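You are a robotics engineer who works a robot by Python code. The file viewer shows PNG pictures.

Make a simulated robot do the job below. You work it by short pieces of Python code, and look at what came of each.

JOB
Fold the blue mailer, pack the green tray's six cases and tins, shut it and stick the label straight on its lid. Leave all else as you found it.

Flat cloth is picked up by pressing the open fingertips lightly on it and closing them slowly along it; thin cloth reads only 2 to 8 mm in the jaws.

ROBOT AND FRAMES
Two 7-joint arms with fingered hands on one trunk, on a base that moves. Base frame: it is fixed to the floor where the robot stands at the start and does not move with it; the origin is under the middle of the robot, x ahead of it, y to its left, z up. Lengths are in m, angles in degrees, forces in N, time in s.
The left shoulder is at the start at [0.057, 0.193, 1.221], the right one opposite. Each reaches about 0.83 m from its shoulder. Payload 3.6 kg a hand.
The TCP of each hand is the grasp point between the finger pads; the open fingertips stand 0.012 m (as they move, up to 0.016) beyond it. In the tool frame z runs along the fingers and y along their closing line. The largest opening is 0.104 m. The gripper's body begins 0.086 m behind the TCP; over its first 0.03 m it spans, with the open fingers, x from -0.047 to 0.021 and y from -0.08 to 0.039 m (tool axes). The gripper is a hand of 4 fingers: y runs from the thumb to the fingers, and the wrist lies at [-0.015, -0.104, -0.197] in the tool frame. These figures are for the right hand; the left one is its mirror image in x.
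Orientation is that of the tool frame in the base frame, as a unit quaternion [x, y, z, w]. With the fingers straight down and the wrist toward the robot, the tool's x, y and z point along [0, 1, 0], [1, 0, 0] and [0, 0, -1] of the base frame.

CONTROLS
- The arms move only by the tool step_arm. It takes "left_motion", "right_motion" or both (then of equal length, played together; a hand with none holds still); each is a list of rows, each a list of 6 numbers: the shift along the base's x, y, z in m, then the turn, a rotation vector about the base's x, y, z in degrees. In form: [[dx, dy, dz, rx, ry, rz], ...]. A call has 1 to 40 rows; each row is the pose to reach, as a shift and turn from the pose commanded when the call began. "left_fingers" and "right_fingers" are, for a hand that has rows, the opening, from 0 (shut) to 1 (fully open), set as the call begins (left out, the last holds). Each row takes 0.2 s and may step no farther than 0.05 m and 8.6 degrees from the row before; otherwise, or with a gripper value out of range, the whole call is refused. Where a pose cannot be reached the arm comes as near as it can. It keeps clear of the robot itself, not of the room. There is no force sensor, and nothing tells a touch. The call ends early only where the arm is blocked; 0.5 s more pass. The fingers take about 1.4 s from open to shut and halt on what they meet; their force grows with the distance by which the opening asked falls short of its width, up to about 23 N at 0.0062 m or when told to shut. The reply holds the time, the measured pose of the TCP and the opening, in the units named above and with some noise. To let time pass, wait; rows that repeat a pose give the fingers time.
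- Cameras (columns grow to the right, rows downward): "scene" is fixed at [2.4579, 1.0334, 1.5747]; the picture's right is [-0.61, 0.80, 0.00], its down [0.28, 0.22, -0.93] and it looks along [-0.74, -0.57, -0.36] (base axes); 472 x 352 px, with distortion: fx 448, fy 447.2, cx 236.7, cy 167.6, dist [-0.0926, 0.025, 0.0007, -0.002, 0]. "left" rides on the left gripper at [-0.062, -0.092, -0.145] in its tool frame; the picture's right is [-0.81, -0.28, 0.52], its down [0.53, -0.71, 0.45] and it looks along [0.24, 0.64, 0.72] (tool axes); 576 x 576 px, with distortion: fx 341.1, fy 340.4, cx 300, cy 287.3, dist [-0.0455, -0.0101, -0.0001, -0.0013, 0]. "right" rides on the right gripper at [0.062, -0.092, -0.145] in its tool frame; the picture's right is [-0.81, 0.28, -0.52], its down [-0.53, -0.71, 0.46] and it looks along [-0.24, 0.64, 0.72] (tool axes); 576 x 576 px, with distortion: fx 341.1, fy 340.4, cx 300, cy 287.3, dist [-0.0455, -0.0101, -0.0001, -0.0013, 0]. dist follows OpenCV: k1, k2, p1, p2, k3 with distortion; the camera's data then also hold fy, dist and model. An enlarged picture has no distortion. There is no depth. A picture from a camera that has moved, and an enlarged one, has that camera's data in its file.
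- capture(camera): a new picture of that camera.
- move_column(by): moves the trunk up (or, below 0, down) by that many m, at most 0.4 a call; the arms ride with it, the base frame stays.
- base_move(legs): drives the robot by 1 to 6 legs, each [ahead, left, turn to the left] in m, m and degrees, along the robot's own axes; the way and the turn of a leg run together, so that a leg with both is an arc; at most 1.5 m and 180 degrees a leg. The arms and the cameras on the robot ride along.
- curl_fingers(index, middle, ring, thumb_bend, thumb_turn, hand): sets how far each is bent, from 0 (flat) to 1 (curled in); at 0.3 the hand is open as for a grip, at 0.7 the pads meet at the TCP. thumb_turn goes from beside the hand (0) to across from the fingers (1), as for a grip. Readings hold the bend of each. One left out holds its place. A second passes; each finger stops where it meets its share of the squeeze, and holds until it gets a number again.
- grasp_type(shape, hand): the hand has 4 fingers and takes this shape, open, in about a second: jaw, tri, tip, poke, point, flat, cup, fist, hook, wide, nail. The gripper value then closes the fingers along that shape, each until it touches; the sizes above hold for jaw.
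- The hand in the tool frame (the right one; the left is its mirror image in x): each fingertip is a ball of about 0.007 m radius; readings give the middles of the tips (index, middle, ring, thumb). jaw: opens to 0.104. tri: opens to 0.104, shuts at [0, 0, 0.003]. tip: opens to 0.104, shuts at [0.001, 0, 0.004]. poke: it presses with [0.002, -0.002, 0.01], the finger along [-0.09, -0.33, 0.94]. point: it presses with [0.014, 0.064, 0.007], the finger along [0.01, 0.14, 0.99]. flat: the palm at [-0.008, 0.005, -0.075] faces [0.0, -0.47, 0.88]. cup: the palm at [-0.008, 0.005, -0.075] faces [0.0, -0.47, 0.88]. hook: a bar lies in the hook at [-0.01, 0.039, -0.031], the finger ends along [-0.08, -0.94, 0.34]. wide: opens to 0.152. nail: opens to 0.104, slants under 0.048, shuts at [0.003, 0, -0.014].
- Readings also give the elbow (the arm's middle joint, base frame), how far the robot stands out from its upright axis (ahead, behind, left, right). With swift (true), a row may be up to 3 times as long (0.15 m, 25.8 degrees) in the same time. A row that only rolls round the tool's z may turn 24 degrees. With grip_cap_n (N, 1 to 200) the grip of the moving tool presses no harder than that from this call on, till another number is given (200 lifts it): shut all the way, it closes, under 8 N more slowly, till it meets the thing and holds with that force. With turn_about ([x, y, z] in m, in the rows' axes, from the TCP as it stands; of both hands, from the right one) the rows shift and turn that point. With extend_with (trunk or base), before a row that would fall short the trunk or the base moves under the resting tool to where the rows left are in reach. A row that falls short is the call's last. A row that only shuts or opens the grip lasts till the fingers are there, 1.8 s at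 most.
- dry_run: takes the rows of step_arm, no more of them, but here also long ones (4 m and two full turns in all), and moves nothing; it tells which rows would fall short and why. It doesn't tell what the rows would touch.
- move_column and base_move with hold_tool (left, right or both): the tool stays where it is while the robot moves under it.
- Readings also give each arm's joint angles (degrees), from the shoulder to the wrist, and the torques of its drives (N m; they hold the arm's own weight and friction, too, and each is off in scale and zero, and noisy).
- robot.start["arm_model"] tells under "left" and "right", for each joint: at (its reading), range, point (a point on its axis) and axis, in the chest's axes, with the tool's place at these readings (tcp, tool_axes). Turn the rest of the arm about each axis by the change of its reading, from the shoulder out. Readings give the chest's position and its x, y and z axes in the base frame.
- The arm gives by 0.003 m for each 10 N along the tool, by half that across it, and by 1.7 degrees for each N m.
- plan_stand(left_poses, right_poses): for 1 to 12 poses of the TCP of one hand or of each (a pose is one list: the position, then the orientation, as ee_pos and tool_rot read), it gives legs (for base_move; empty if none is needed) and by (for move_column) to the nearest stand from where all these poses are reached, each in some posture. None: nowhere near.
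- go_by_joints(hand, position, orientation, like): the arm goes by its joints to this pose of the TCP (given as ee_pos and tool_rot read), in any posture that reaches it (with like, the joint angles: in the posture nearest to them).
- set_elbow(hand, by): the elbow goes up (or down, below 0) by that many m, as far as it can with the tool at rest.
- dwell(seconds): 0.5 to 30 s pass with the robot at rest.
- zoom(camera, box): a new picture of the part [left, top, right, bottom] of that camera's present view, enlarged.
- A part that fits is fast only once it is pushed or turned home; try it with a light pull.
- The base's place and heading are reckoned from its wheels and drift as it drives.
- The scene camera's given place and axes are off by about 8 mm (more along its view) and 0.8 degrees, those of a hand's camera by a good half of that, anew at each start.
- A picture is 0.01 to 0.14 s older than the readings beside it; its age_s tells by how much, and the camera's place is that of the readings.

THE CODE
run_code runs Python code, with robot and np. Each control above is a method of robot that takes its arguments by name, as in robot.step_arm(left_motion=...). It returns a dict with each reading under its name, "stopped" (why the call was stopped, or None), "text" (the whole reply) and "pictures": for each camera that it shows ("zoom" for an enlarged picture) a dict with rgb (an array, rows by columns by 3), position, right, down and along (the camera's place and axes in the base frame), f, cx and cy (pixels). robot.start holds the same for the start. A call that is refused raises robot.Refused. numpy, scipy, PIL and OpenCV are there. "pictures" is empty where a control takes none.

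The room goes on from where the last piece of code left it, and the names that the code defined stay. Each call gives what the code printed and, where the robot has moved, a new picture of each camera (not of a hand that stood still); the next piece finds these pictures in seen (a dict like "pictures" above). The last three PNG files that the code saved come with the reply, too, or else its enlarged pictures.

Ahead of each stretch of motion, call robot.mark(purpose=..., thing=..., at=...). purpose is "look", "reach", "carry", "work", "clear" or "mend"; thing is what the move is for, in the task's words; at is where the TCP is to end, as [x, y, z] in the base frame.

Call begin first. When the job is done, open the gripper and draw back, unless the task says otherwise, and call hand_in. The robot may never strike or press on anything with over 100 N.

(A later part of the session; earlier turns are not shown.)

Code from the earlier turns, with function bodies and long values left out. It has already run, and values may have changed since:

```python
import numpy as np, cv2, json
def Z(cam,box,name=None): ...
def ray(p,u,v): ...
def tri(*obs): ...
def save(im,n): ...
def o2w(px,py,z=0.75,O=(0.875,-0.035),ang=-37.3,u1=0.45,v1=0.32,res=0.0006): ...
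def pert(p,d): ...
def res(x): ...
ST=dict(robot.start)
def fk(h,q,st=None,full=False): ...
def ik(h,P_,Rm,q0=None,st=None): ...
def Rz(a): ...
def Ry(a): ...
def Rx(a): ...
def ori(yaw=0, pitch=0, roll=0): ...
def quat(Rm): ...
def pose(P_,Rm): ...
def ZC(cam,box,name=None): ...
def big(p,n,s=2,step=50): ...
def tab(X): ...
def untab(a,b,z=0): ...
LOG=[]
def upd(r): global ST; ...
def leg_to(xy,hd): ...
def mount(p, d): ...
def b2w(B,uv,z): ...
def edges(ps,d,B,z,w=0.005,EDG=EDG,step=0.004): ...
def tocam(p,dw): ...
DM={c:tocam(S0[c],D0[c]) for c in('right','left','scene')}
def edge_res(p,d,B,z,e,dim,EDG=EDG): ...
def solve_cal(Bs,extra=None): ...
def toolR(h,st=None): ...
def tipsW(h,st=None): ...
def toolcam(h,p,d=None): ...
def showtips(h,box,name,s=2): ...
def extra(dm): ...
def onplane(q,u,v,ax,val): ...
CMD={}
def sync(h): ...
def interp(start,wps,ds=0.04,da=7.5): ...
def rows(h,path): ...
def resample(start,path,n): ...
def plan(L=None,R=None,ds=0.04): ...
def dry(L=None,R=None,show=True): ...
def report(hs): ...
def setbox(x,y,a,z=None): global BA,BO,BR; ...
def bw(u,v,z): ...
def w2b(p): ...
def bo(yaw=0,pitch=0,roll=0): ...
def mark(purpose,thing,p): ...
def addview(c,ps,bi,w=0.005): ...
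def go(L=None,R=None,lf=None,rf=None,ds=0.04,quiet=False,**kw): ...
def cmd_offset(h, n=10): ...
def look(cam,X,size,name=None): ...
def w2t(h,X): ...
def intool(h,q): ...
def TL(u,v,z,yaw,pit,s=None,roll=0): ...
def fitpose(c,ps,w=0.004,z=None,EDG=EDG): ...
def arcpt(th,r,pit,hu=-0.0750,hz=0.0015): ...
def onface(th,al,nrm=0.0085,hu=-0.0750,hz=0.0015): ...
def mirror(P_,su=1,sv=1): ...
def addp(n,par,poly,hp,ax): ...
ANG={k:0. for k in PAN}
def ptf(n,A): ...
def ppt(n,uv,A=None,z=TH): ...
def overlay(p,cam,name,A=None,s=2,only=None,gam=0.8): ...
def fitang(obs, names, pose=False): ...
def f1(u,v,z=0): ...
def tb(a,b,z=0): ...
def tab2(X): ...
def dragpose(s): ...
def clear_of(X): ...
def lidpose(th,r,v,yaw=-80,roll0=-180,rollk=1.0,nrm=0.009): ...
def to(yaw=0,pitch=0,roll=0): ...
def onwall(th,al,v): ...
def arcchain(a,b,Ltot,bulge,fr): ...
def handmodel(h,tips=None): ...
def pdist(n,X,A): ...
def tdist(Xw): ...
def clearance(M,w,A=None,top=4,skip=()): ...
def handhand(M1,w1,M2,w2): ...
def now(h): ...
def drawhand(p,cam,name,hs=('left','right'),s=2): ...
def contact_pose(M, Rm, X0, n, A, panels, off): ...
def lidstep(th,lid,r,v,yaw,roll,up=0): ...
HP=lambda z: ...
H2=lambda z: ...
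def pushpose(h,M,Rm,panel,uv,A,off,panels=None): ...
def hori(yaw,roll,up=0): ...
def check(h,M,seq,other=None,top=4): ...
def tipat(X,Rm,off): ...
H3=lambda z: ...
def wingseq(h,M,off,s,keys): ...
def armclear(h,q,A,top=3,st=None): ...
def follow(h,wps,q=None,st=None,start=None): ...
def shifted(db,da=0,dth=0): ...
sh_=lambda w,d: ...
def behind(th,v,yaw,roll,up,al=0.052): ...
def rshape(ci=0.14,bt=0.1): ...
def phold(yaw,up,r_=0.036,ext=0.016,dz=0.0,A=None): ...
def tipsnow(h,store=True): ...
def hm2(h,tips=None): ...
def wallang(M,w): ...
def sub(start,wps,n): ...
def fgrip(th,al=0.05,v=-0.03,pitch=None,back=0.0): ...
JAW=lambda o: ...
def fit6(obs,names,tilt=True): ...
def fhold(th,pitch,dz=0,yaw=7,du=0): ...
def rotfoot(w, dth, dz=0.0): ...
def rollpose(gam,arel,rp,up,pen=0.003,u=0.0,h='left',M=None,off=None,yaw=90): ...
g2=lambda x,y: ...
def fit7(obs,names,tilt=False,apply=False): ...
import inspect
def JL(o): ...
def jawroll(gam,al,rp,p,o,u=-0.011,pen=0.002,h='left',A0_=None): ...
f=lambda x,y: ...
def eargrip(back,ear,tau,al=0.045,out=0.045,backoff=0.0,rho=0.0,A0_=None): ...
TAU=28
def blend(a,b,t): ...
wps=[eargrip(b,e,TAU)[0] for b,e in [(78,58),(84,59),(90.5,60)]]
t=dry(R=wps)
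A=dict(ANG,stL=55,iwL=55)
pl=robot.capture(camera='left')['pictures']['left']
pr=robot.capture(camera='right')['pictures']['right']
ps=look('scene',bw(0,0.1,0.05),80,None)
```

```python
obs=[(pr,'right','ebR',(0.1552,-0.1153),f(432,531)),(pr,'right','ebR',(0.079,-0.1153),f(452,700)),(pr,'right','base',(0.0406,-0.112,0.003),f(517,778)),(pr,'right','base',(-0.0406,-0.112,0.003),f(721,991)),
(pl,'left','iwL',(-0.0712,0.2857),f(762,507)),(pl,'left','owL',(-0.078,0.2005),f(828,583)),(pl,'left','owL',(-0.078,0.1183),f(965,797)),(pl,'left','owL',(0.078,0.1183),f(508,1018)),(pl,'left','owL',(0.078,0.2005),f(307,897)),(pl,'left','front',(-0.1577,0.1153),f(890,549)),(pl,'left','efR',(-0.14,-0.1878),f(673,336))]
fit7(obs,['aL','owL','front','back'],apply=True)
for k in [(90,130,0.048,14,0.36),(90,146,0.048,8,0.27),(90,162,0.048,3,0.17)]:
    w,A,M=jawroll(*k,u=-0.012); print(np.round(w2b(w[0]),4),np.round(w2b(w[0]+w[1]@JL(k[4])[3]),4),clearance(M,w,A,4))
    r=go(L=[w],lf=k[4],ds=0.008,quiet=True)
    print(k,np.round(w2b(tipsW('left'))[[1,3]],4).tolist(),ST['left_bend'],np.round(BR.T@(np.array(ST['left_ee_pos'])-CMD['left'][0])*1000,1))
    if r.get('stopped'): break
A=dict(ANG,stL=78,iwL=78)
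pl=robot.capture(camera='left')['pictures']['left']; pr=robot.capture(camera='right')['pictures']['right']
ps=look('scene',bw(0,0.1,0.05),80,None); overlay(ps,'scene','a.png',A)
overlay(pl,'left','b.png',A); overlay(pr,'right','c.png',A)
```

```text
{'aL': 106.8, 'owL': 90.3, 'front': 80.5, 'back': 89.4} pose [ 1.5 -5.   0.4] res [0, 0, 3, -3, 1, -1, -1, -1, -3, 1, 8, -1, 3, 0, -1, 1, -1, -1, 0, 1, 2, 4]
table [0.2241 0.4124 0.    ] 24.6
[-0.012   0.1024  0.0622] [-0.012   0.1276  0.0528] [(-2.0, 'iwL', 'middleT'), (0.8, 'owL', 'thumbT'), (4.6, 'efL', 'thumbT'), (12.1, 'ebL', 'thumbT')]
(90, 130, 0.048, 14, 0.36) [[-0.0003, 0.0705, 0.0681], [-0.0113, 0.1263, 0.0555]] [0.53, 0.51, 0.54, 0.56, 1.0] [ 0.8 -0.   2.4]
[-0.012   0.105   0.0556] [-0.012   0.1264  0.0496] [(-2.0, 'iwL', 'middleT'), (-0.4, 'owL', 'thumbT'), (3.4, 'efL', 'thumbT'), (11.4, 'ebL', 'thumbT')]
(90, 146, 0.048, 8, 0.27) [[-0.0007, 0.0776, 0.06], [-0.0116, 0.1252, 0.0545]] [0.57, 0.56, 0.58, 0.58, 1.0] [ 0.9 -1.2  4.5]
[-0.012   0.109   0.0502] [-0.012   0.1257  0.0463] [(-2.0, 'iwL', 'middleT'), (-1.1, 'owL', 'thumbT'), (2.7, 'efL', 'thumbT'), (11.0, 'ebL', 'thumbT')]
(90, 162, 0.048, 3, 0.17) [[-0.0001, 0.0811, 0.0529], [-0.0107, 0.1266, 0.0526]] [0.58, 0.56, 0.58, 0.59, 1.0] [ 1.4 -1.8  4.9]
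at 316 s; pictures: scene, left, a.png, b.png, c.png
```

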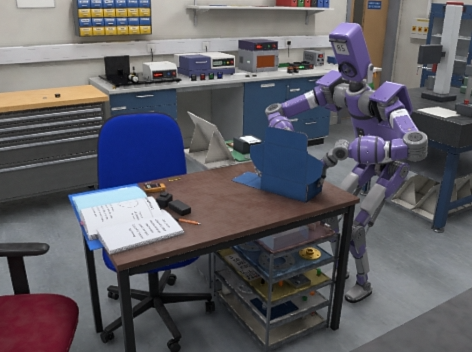

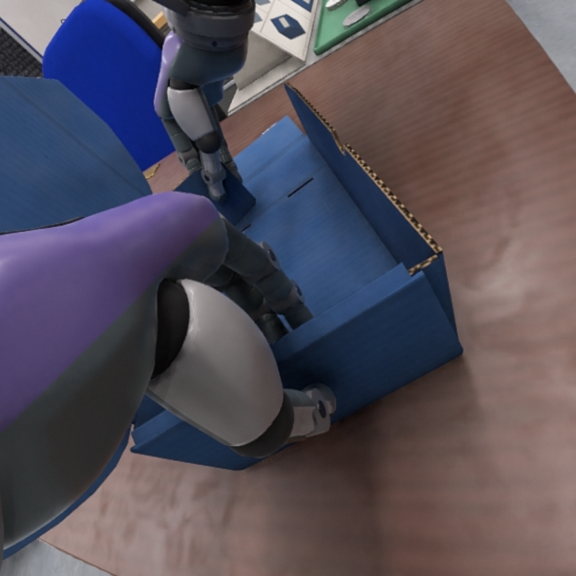

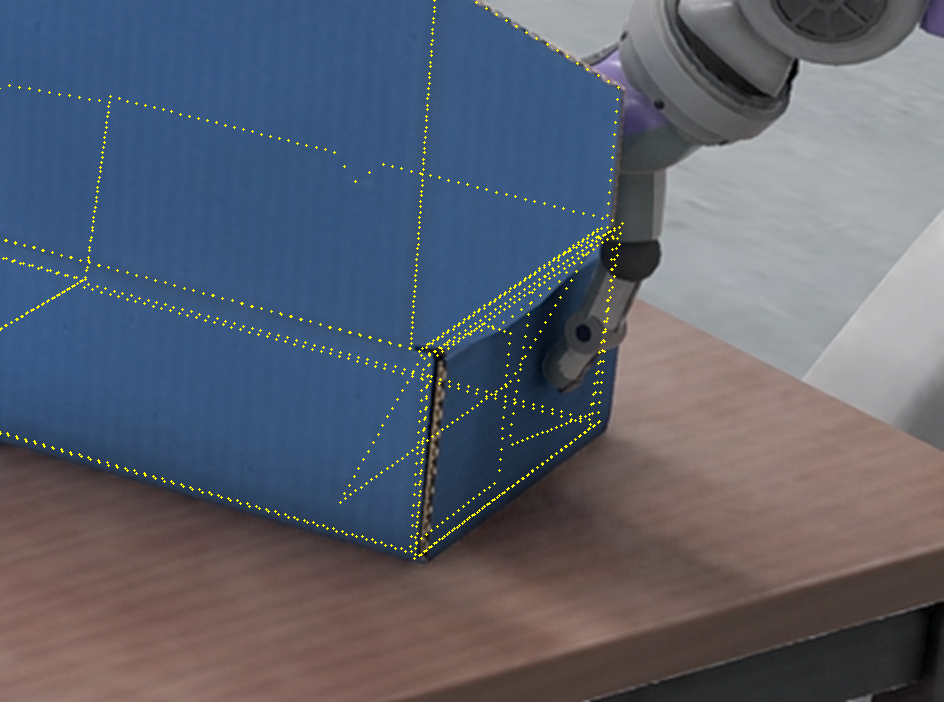

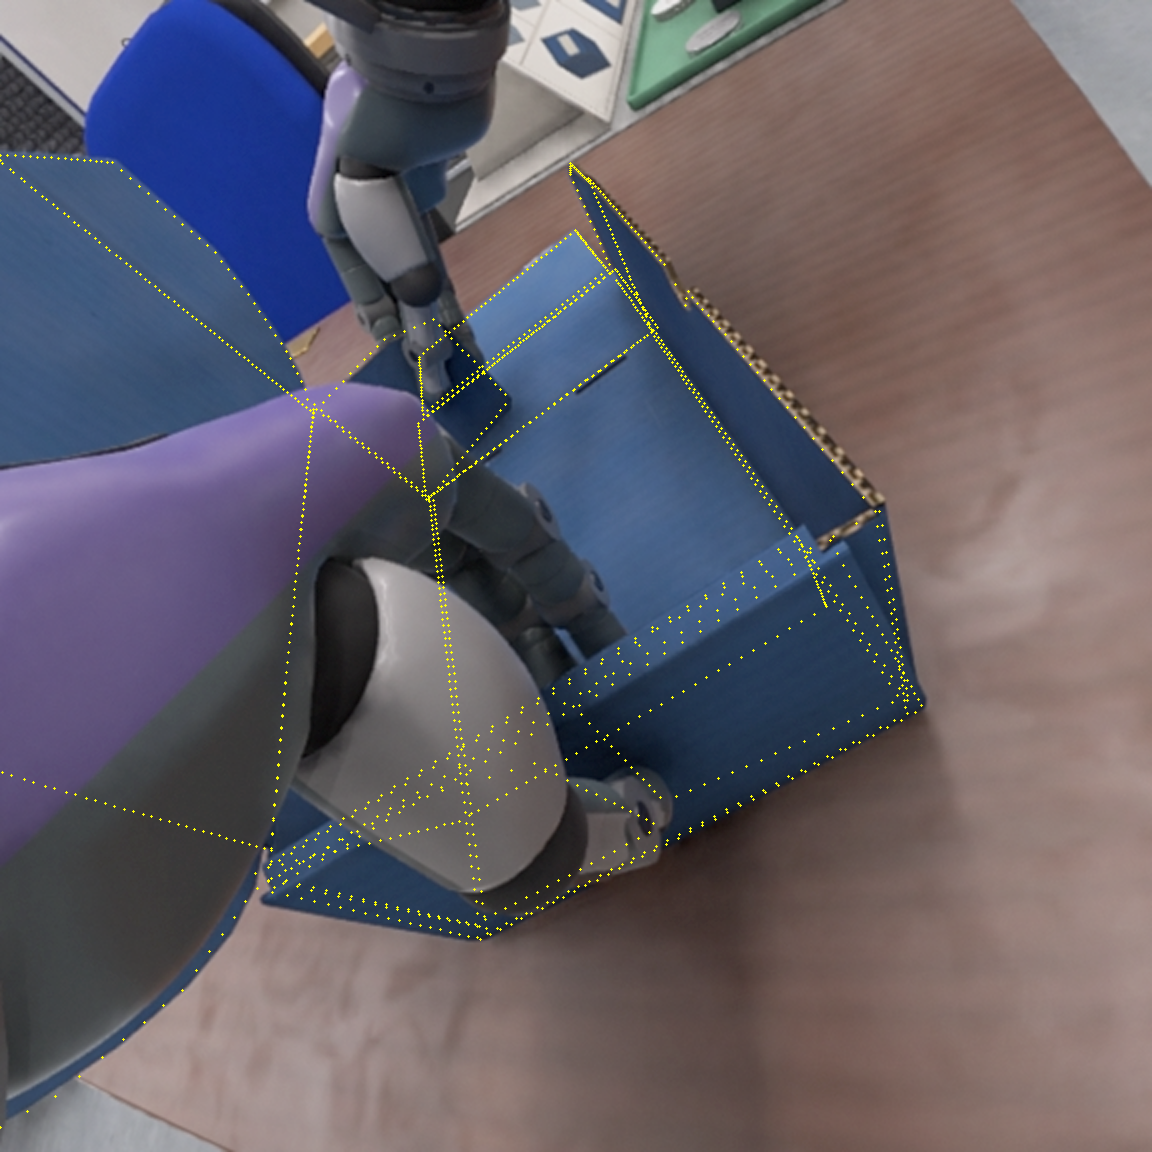

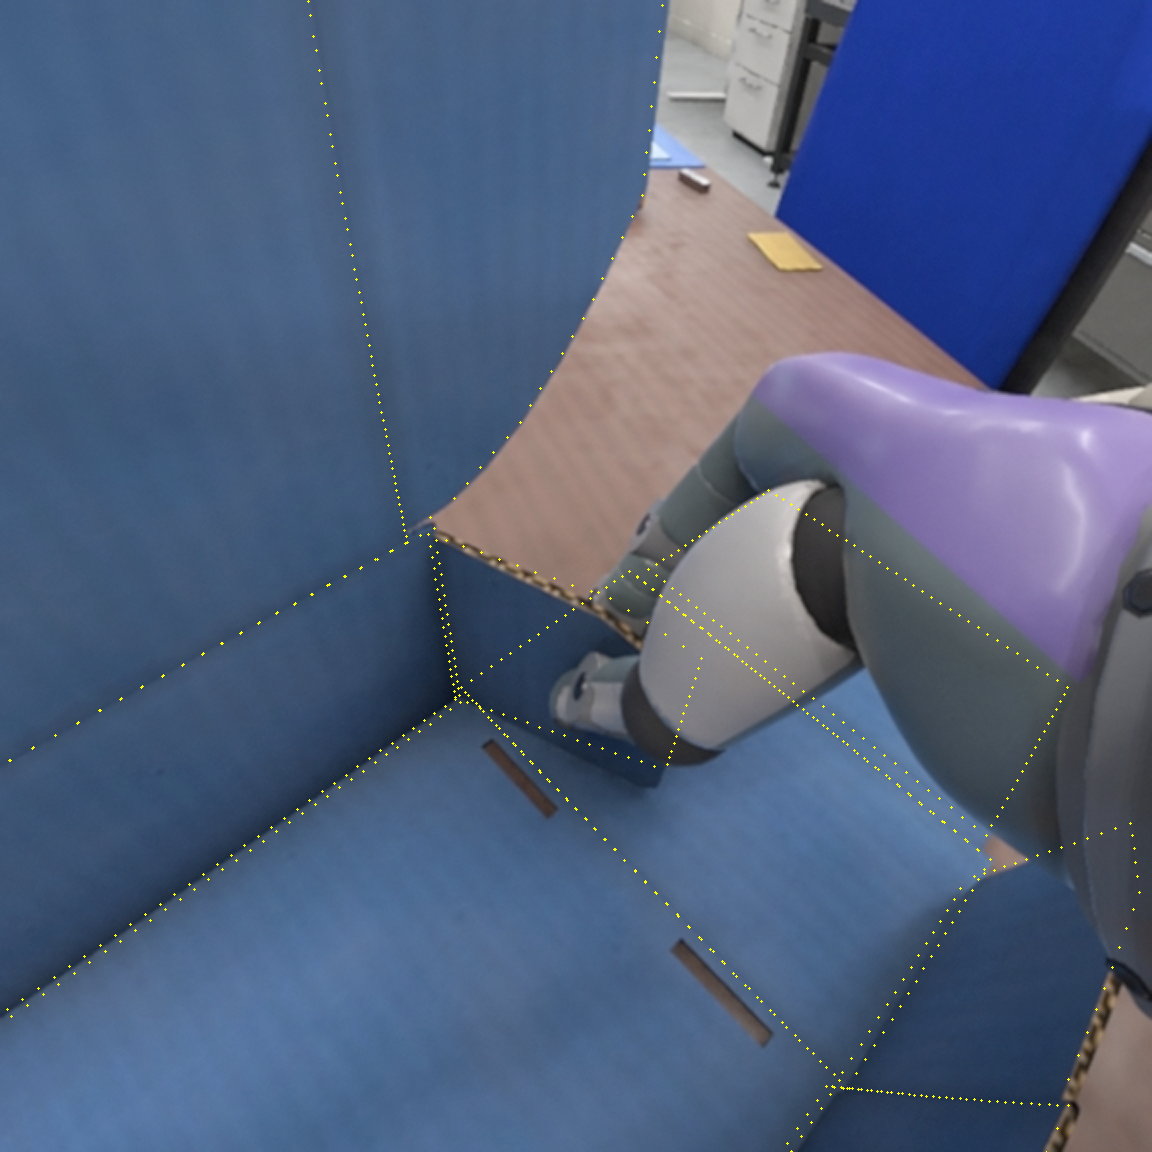

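```python
r=robot.capture(camera='left'); print(r['text'][:900]); 
pz=look('left',bw(-0.07,0.10,0.07),140,'a.png')
pz2=look('scene',bw(0.075,0.115,0.07),40,'b.png')
print(np.round(w2b(tipsW('left')),4))
for l in LOG[-4:]: print(l if not isinstance(l,dict) else {k:l[k] for k in l if k in('time','left_joint torques','left_opening')})
```

```text
taken
[[-0.0171  0.0827  0.0542]
 [-0.0001  0.0811  0.0529]
 [ 0.016   0.0839  0.0568]
 [-0.0107  0.1266  0.0526]]
{'time': 313.4, 'left_opening': 0.0521, 'left_joint torques': [6.6, 6.17, 4.79, 1.19, -0.23, -0.03, 0.01]}
{'time': 314.5, 'left_opening': 0.0432, 'left_joint torques': [7.96, 5.57, 5.49, 0.65, -0.26, -0.31, -0.04]}
{'time': 315.5, 'left_opening': 0.0362, 'left_joint torques': [7.84, 5.08, 4.82, 0.53, -0.16, -0.09, -0.11]}
{'time': 316.2, 'left_opening': 0.0349, 'left_joint torques': [6.73, 5.28, 3.7, -0.16, -0.5, 0.77, -0.05]}
at 316 s; pictures: a.png, b.png
```

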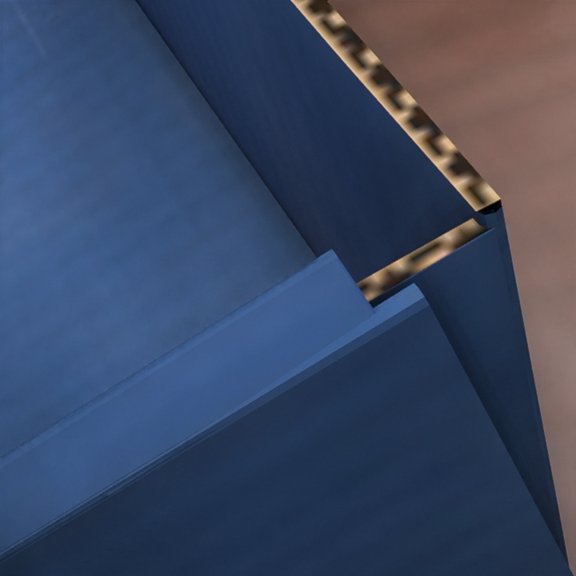

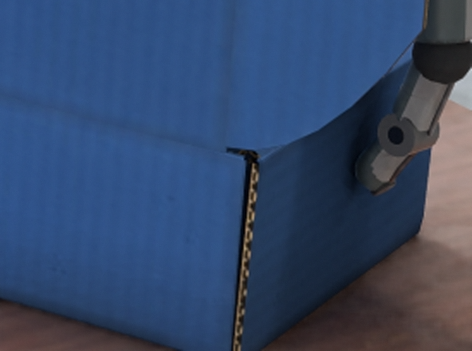

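```python
def thpose(v,z,p,o,u=-0.012): 
    return tipat(bw(u,v,z),bo(-90,p),JL(o)[3])
w=thpose(0.1265,0.0425,-5,0.28)
t=dry(L=[w,thpose(0.1265,0.041,-9,0.1)])
if t.startswith('every'):
    r=go(L=[w],lf=0.28,ds=0.004,quiet=True)
    print(np.round(w2b(tipsW('left')),4).tolist(),ST['left_bend'],ST['left_opening'],np.round(BR.T@(np.array(ST['left_ee_pos'])-CMD['left'][0])*1000,1),ST['left_joint torques'])
    w=thpose(0.1265,0.0405,-8,0.15)
    r=go(L=[w],lf=0.13,ds=0.003,quiet=True)
    print(np.round(w2b(tipsW('left')),4).tolist(),ST['left_bend'],ST['left_opening'],np.round(BR.T@(np.array(ST['left_ee_pos'])-CMD['left'][0])*1000,1),ST['left_joint torques'],ST['left_joint angles'])
    A=dict(ANG,stL=85,iwL=85)
    pl=robot.capture(camera='left')['pictures']['left']
    ps=look('scene',bw(0,0.1,0.05),80,None); overlay(ps,'scene','a.png',A)
    overlay(pl,'left','b.png',A)
    pz=look('left',bw(-0.07,0.10,0.07),140,'c.png')
```

```text
every row is in reach
[[-0.0168, 0.0807, 0.0448], [0.0003, 0.0774, 0.0441], [0.0164, 0.0797, 0.0483], [-0.0105, 0.1255, 0.0496]] [0.58, 0.56, 0.58, 0.57, 1.0] 0.0354 [ 1.7 -0.9  6.4] [7.1, 3.62, 4.06, 0.61, -0.41, 0.17, -0.07]
[[-0.0168, 0.0867, 0.0409], [0.0004, 0.0848, 0.0411], [0.0167, 0.0873, 0.0437], [-0.011, 0.126, 0.0473]] [0.59, 0.58, 0.6, 0.59, 1.0] 0.0326 [ 1.3 -2.5  5.1] [5.27, 6.26, 2.56, -0.7, -0.43, 1.26, -0.18] [92.8, 57.6, -78.1, 115.8, -104.2, 55.6, 168.9]
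at 318 s; pictures: scene, left, a.png, b.png, c.png
```

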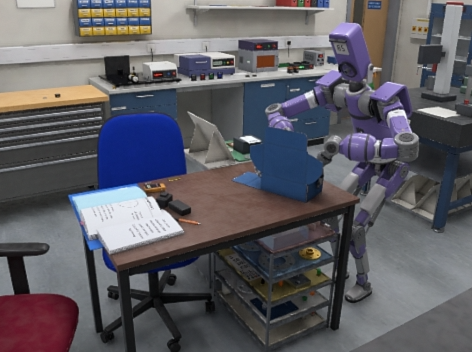

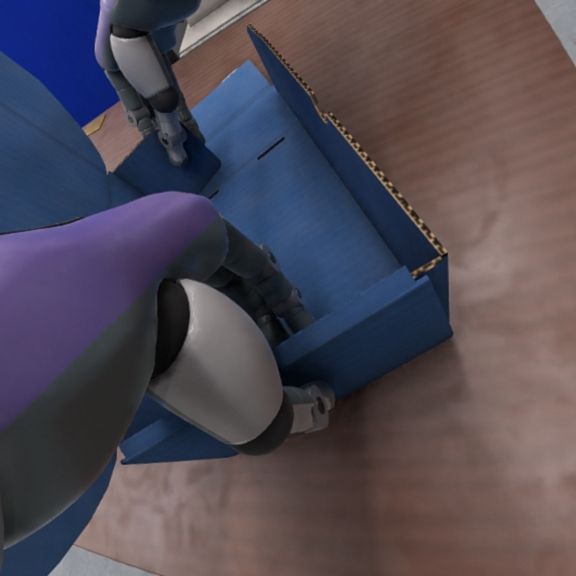

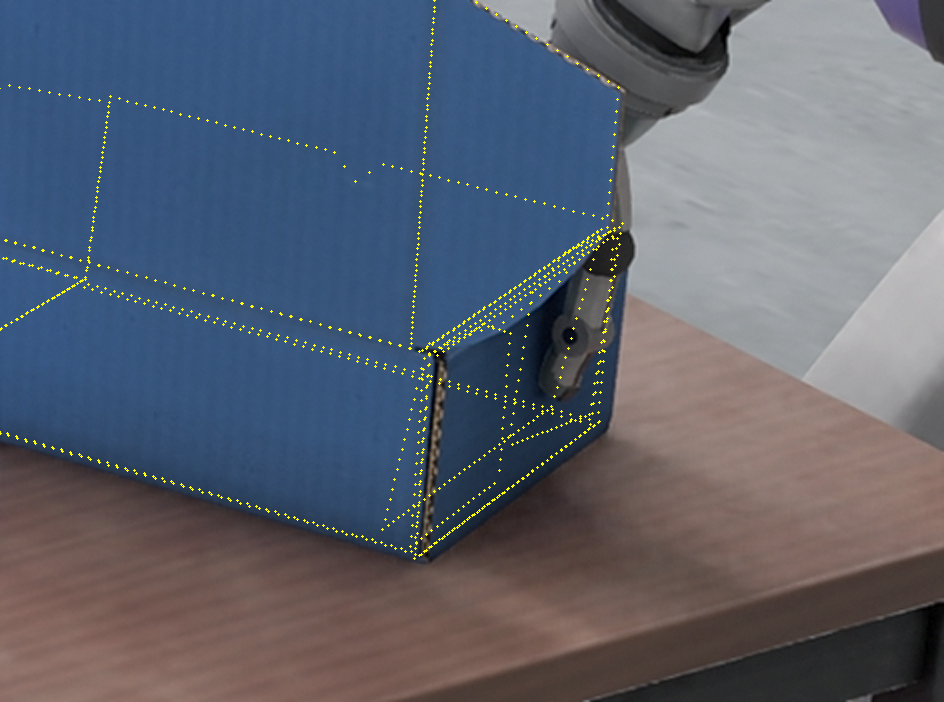

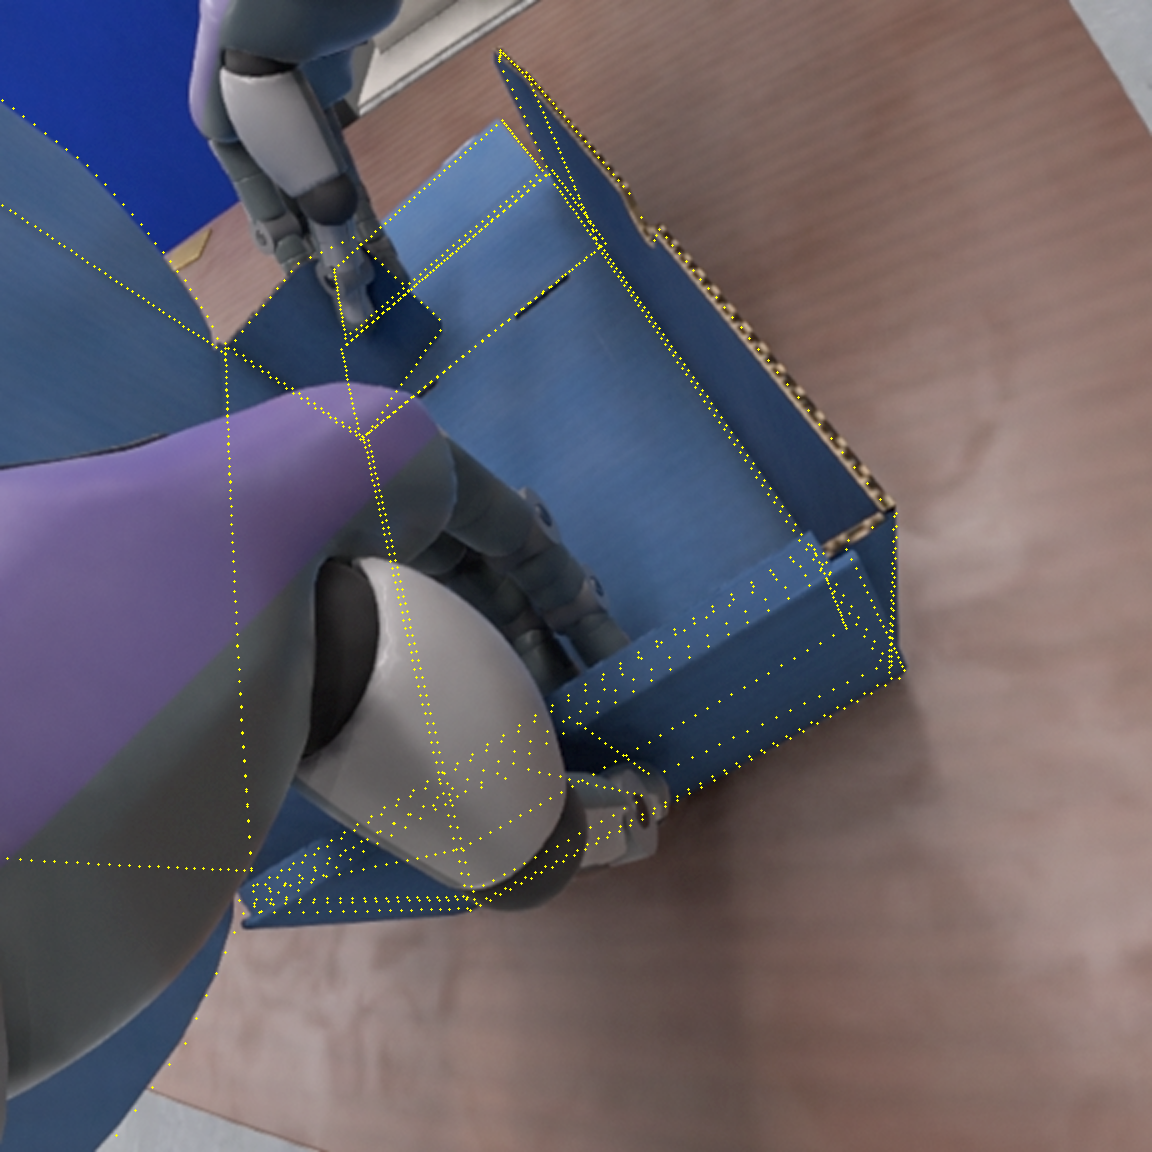

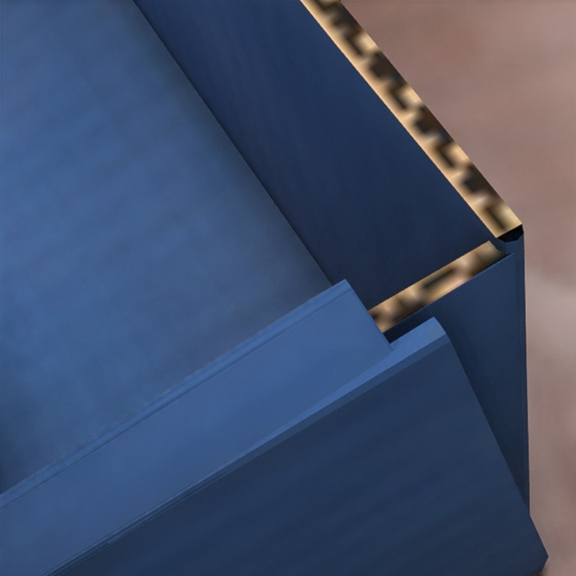

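```python
w=sh_(CMD['left'],(0,0.003,0.0035)); w=(w[0],bo(-90,-6))
r=go(L=[w],lf=0.0,ds=0.001,quiet=True)
print(ST['time'],np.round(w2b(tipsW('left')),4).tolist(),ST['left_bend'],ST['left_opening'],np.round(BR.T@(np.array(ST['left_ee_pos'])-CMD['left'][0])*1000,1),ST['left_joint torques'],ST['left_joint angles'])
print(r['text'])
A=dict(ANG,stL=88,iwL=88)
pl=robot.capture(camera='left')['pictures']['left']
ps=look('scene',bw(0,0.1,0.05),80,None); overlay(ps,'scene','a.png',A)
overlay(pl,'left','b.png',A)
pz=look('left',bw(-0.07,0.10,0.07),140,'c.png')
```

```text
319.5 [[-0.0174, 0.0905, 0.0403], [-0.0, 0.09, 0.0411], [0.0154, 0.0908, 0.0452], [-0.0114, 0.1268, 0.0462]] [0.6, 0.58, 0.61, 0.61, 1.0] 0.0267 [ 0.5 -2.4  1.8] [7.96, 5.53, 5.34, 1.13, -0.12, 0.47, 0.0] [92.0, 59.0, -77.6, 116.2, -103.0, 54.0, 167.6]
time: 319.5
left_ee_pos: [0.7861, 0.1912, 0.7871]
left_tool_rot: [0.999, 0.02, 0.0, -0.051]
left_opening: 0.0267
left_shape: jaw
left_bend: [0.6, 0.58, 0.61, 0.61, 1.0]
left_fingertips: [[-0.0059, 0.0211, 0.0042], [0.0115, 0.0215, 0.0034], [0.0269, 0.0203, -0.0006], [0.0001, -0.0156, 0.002]]
left_joint angles: [92.0, 59.0, -77.6, 116.2, -103.0, 54.0, 167.6]
left_joint torques: [7.96, 5.53, 5.34, 1.13, -0.12, 0.47, 0.0]
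left_elbow: [0.7082, 0.5472, 1.0321]
right_ee_pos: [0.8399, -0.0509, 0.7895]
right_tool_rot: [0.932, 0.268, 0.237, -0.063]
right_opening: 0.0001
right_shape: jaw
right_bend: [0.7, 0.71, 0.72, 0.69, 1.0]
right_fingertips: [[0.0082, 0.0039, 0.0038], [-0.0095, 0.0028, 0.0049], [-0.0276, 0.0012, -0.0005], [0.0013, -0.0081, 0.0023]]
right_joint angles: [92.6, 36.0, -84.7, 107.4, 18.4, -77.2, 125.1]
right_joint torques: [14.9, 1.65, 6.28, 1.44, -0.84, -0.21, 0.03]
right_elbow: [0.4895, -0.2209, 0.9868]
left joints allow a turn about the tool's z of: [170.0, 0.0]
trunk travel left (down, up): [-0.35, 0.186]
robot x, y, heading: [0.3241, 0.2159, -21.0]
stands out: [0.609, 0.274, 0.514, 0.415]
chest position: [0.3796, 0.1984, 1.1279]
chest axes: [[0.7942, -0.3072, -0.5242], [0.3609, 0.9326, 0.0001], [0.4889, -0.1893, 0.8516]]
at 320 s; pictures: scene, left, a.png, b.png, c.png
```

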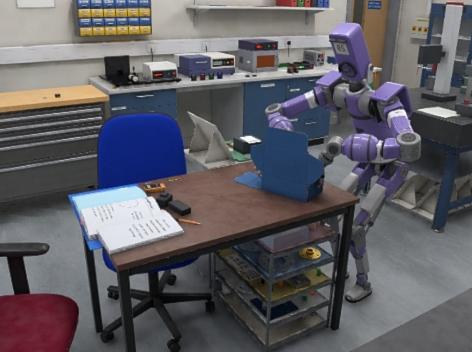

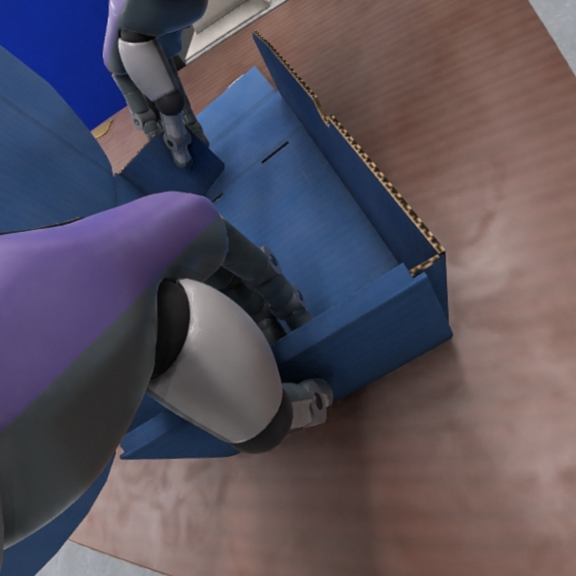

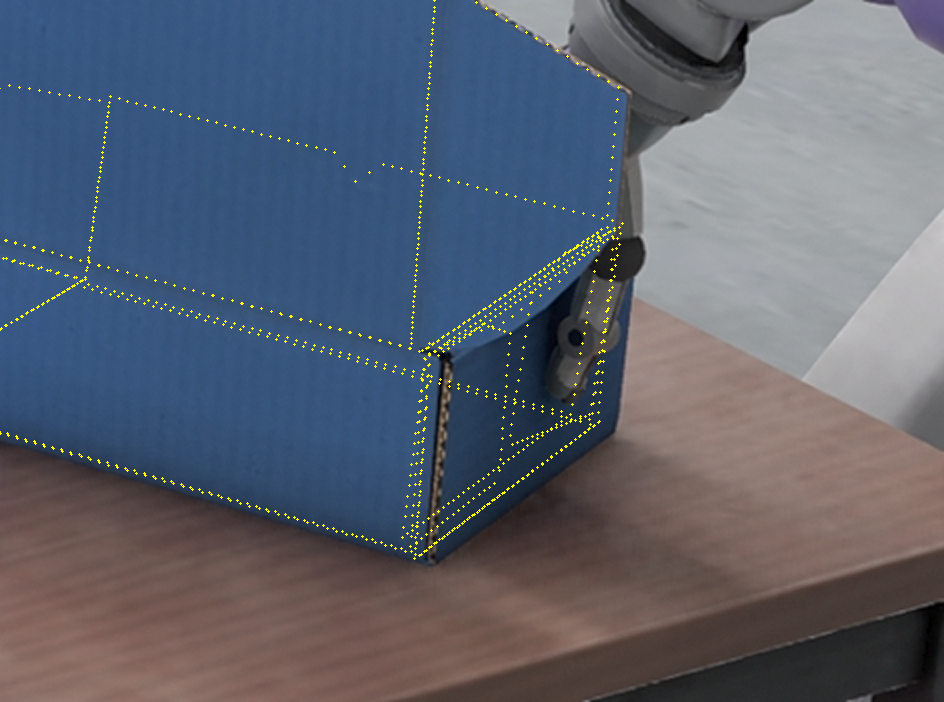

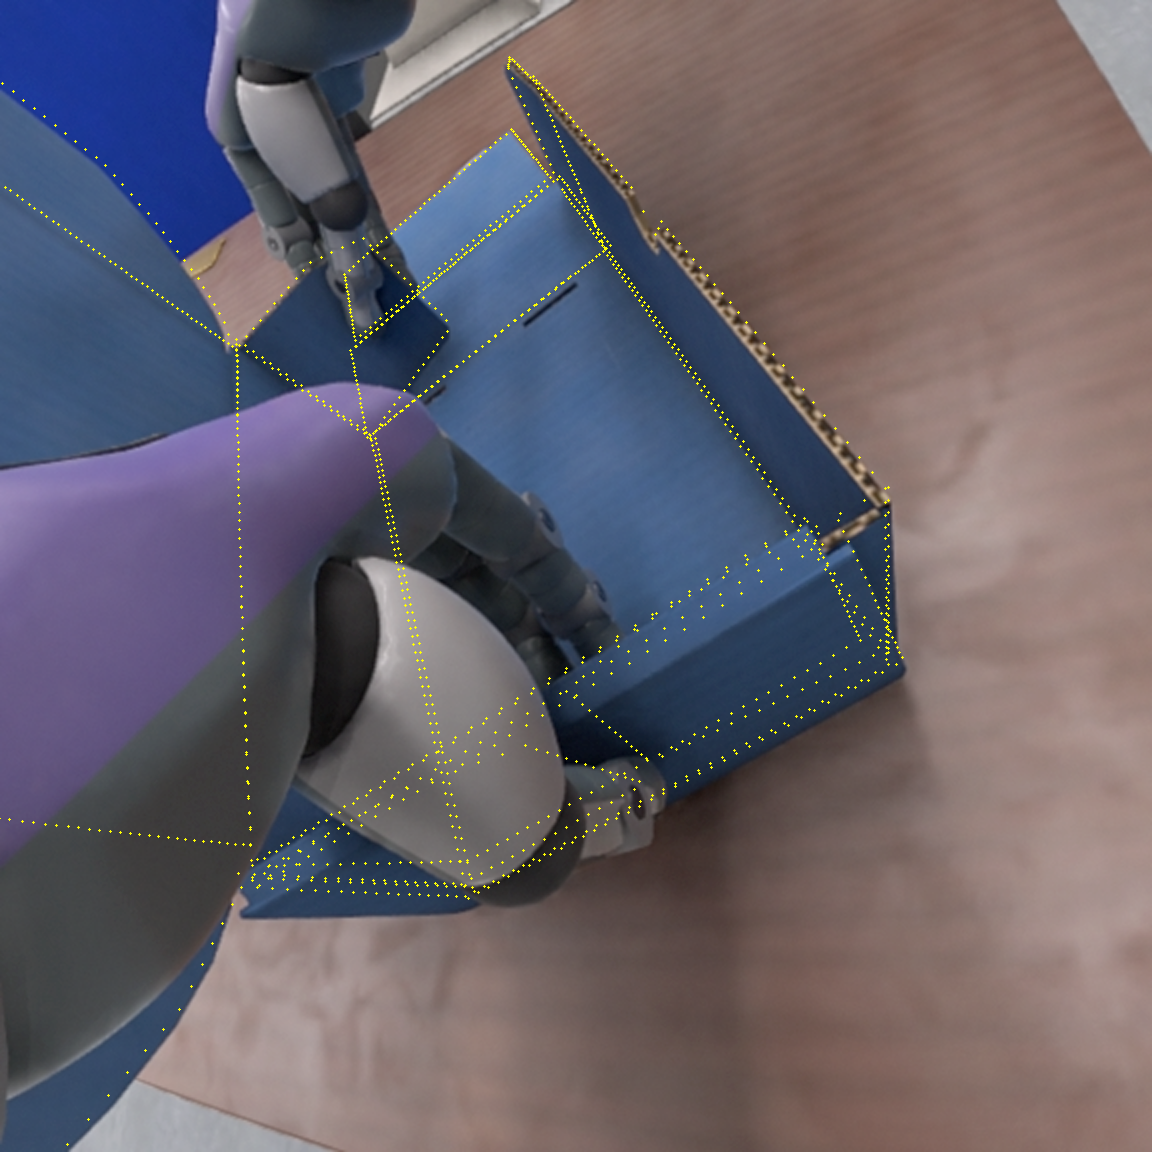

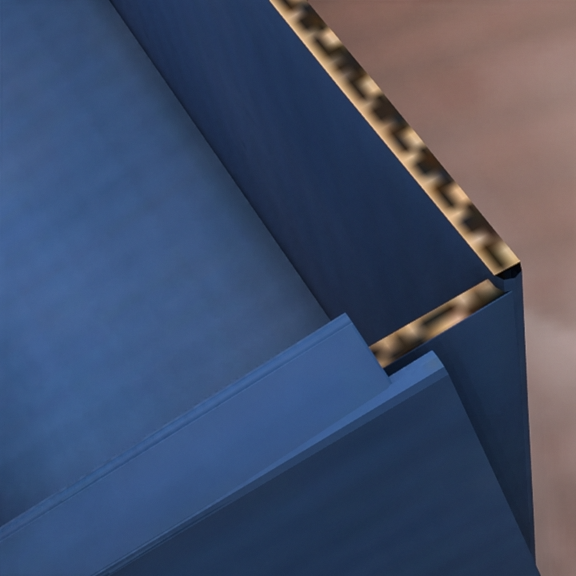

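```python
z1=Z('left',[90,405,170,485],None); z2=Z('left',[380,230,460,310],None); z3=look('scene',bw(0.075,0.12,0.075),24,None)
def enh(p,n,g=0.6,s=2):
    im=cv2.resize(p['rgb'],None,fx=s,fy=s,interpolation=cv2.INTER_CUBIC); save(np.clip((im/255.)**g*255,0,255).astype(np.uint8),n)
enh(z1,'a.png'); enh(z2,'b.png'); enh(z3,'c.png')
print(w2b(mount(z1,DM['left'])['position']))
```

```text
[-0.0675  0.1783  0.1939]
at 320 s; pictures: a.png, b.png, c.png
```

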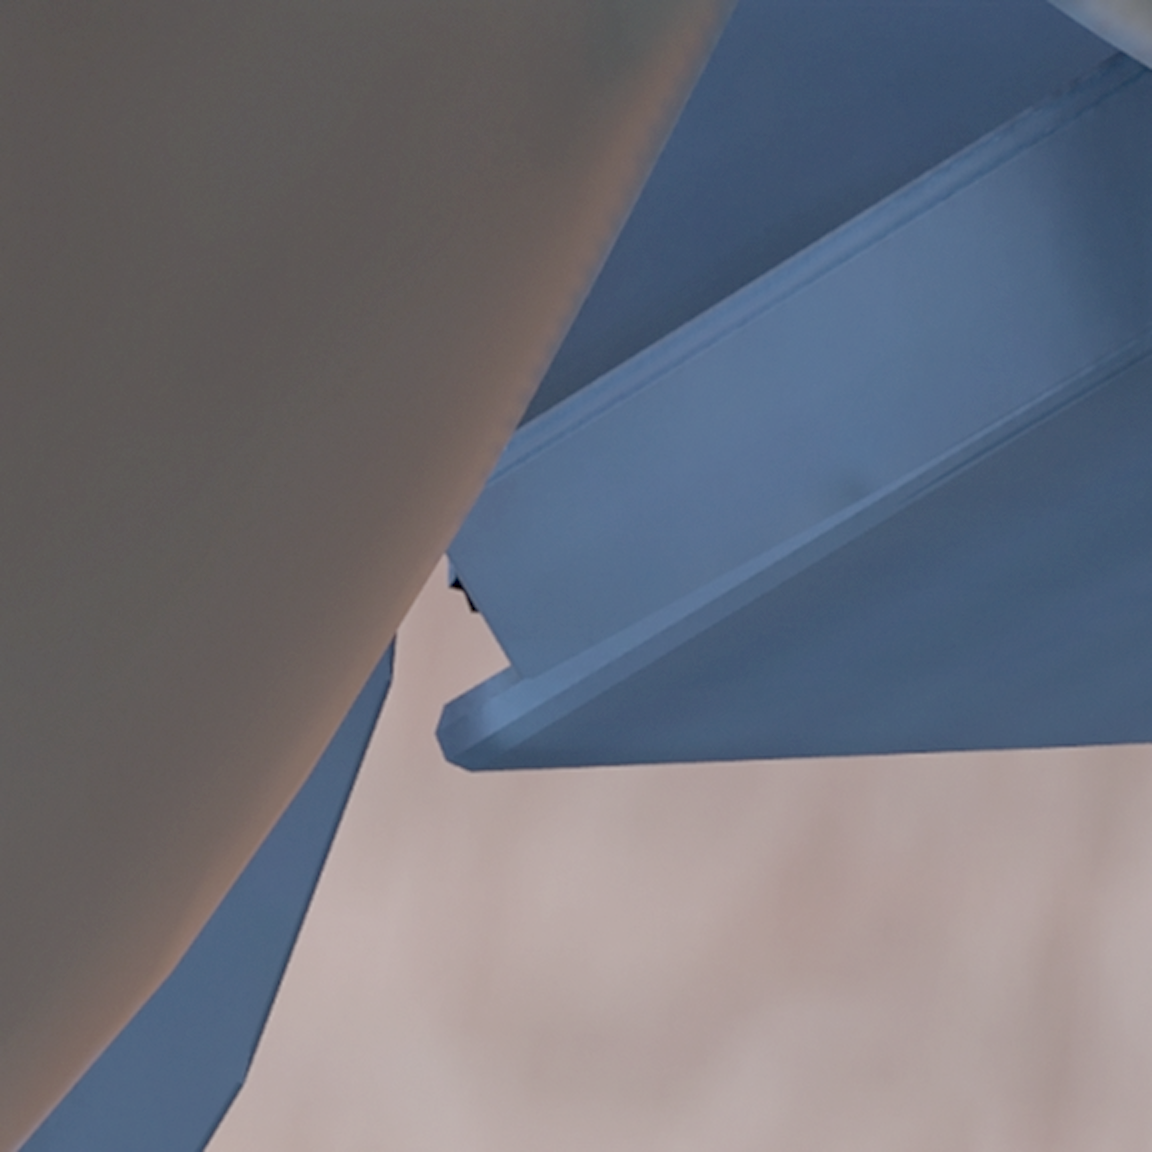

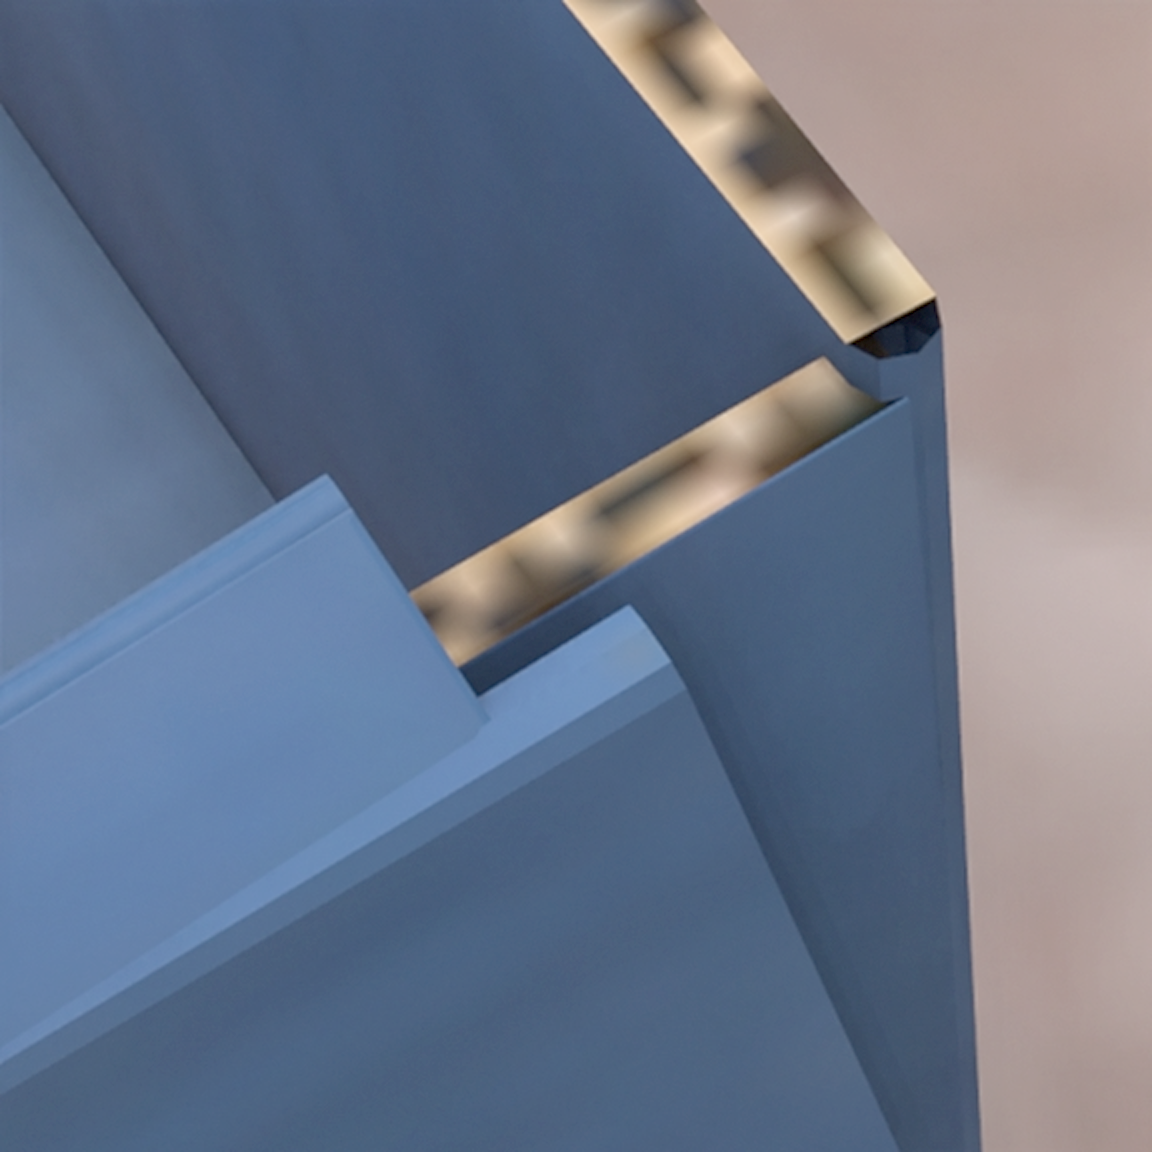

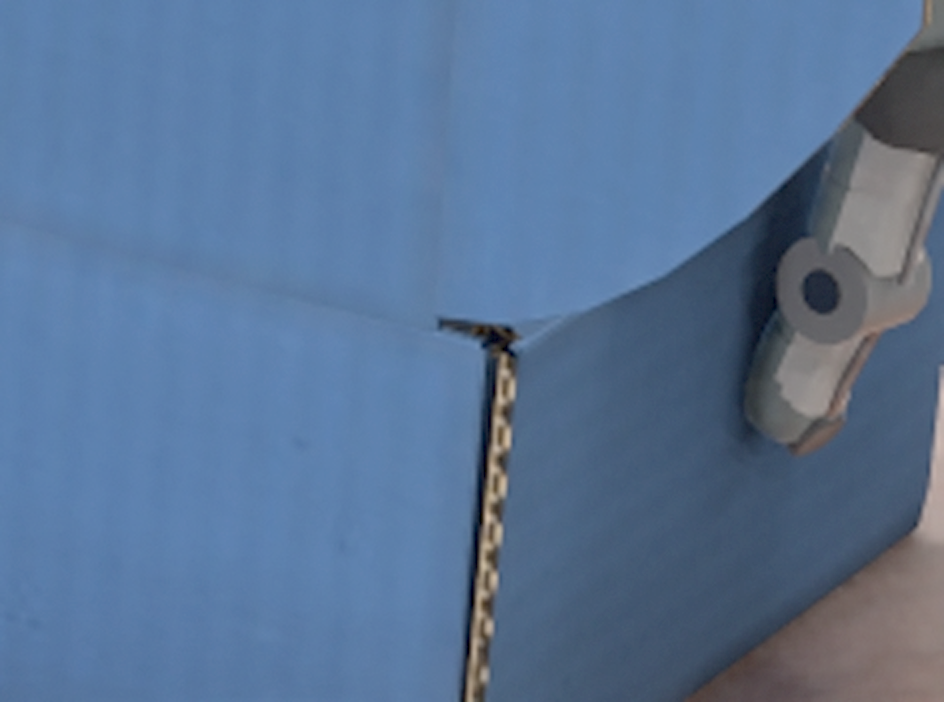

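```python
def onu(p,cam,px,u):
    q=mount(p,DM[cam]); d=ray(q,px); d=d[1] if isinstance(d,tuple) else d
    o=w2b(q['position']); d=BR.T@np.ravel(d); return o+d*(u-o[0])/d[0]
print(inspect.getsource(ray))
for px in [(447,552),(513,667),(437,735),(470,770),(1151,743)]:
    print(px,np.round(onu(z1,'left',f(*px),0.0735 if px[1]<700 else 0.078),4))
for px in [(330,477),(350,510),(485,720)]:
    print(px,[np.round(onu(z2,'left',f(*px),u),4).tolist() for u in(-0.0735,-0.075,-0.077)])
for px in [(632,605),(690,695),(900,1152)]:
    print(px,[np.round(onu(z2,'left',f(*px),u),4).tolist() for u in(-0.078,-0.0795,-0.0815)])
```

```text
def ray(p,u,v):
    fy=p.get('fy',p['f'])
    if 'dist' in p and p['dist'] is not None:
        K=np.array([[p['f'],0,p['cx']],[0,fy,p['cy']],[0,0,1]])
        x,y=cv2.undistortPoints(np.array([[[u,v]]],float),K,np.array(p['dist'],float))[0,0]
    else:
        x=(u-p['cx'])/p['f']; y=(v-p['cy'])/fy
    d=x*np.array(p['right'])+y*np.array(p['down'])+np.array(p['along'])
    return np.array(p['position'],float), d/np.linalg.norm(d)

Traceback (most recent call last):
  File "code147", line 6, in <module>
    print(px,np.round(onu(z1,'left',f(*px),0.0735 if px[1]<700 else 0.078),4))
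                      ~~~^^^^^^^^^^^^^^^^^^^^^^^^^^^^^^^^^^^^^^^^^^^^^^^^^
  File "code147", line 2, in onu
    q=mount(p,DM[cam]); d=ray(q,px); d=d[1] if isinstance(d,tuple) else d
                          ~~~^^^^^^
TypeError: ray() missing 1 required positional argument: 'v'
at 320 s; pictures: none, as the robot has not moved
```

```python
def onu(p,cam,px,u,ax=0):
    o,d=ray(mount(p,DM[cam]),*px); o=w2b(o); d=BR.T@d; return o+d*(u-o[ax])/d[ax]
for px in [(447,552),(513,667),(437,735),(470,770),(1151,743)]:
    print(px,np.round(onu(z1,'left',f(*px),0.0735 if px[1]<700 else 0.078),4))
for px in [(330,477),(350,510),(485,720),(632,605),(690,695),(935,297),(847,343),(825,357),(905,398),(410,592),(462,665)]:
    print(px,[np.round(onu(z2,'left',f(*px),z,2),4).tolist() for z in(0.082,0.085,0.090)])
```

```text
(447, 552) [0.0735 0.1188 0.0874]
(513, 667) [0.0735 0.1225 0.0851]
(437, 735) [0.078  0.1229 0.0845]
(470, 770) [0.078  0.1241 0.0833]
(1151, 743) [0.078  0.1237 0.0541]
(330, 477) [[-0.0731, 0.113, 0.082], [-0.0729, 0.1148, 0.085], [-0.0727, 0.1177, 0.09]]
(350, 510) [[-0.073, 0.1142, 0.082], [-0.0729, 0.1159, 0.085], [-0.0726, 0.1187, 0.09]]
(485, 720) [[-0.0728, 0.1213, 0.082], [-0.0726, 0.1228, 0.085], [-0.0724, 0.1253, 0.09]]
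(632, 605) [[-0.0772, 0.1206, 0.082], [-0.0769, 0.1222, 0.085], [-0.0765, 0.1248, 0.09]]
(690, 695) [[-0.0771, 0.1235, 0.082], [-0.0768, 0.125, 0.085], [-0.0764, 0.1275, 0.09]]
(935, 297) [[-0.0872, 0.1177, 0.082], [-0.0867, 0.1194, 0.085], [-0.0858, 0.1221, 0.09]]
(847, 343) [[-0.085, 0.1175, 0.082], [-0.0845, 0.1192, 0.085], [-0.0837, 0.1219, 0.09]]
(825, 357) [[-0.0843, 0.1176, 0.082], [-0.0839, 0.1192, 0.085], [-0.0831, 0.1219, 0.09]]
(905, 398) [[-0.0852, 0.1197, 0.082], [-0.0847, 0.1212, 0.085], [-0.0839, 0.1239, 0.09]]
(410, 592) [[-0.0731, 0.1171, 0.082], [-0.0729, 0.1187, 0.085], [-0.0727, 0.1215, 0.09]]
(462, 665) [[-0.0731, 0.1196, 0.082], [-0.0729, 0.1212, 0.085], [-0.0727, 0.1238, 0.09]]
at 320 s; pictures: none, as the robot has not moved
```

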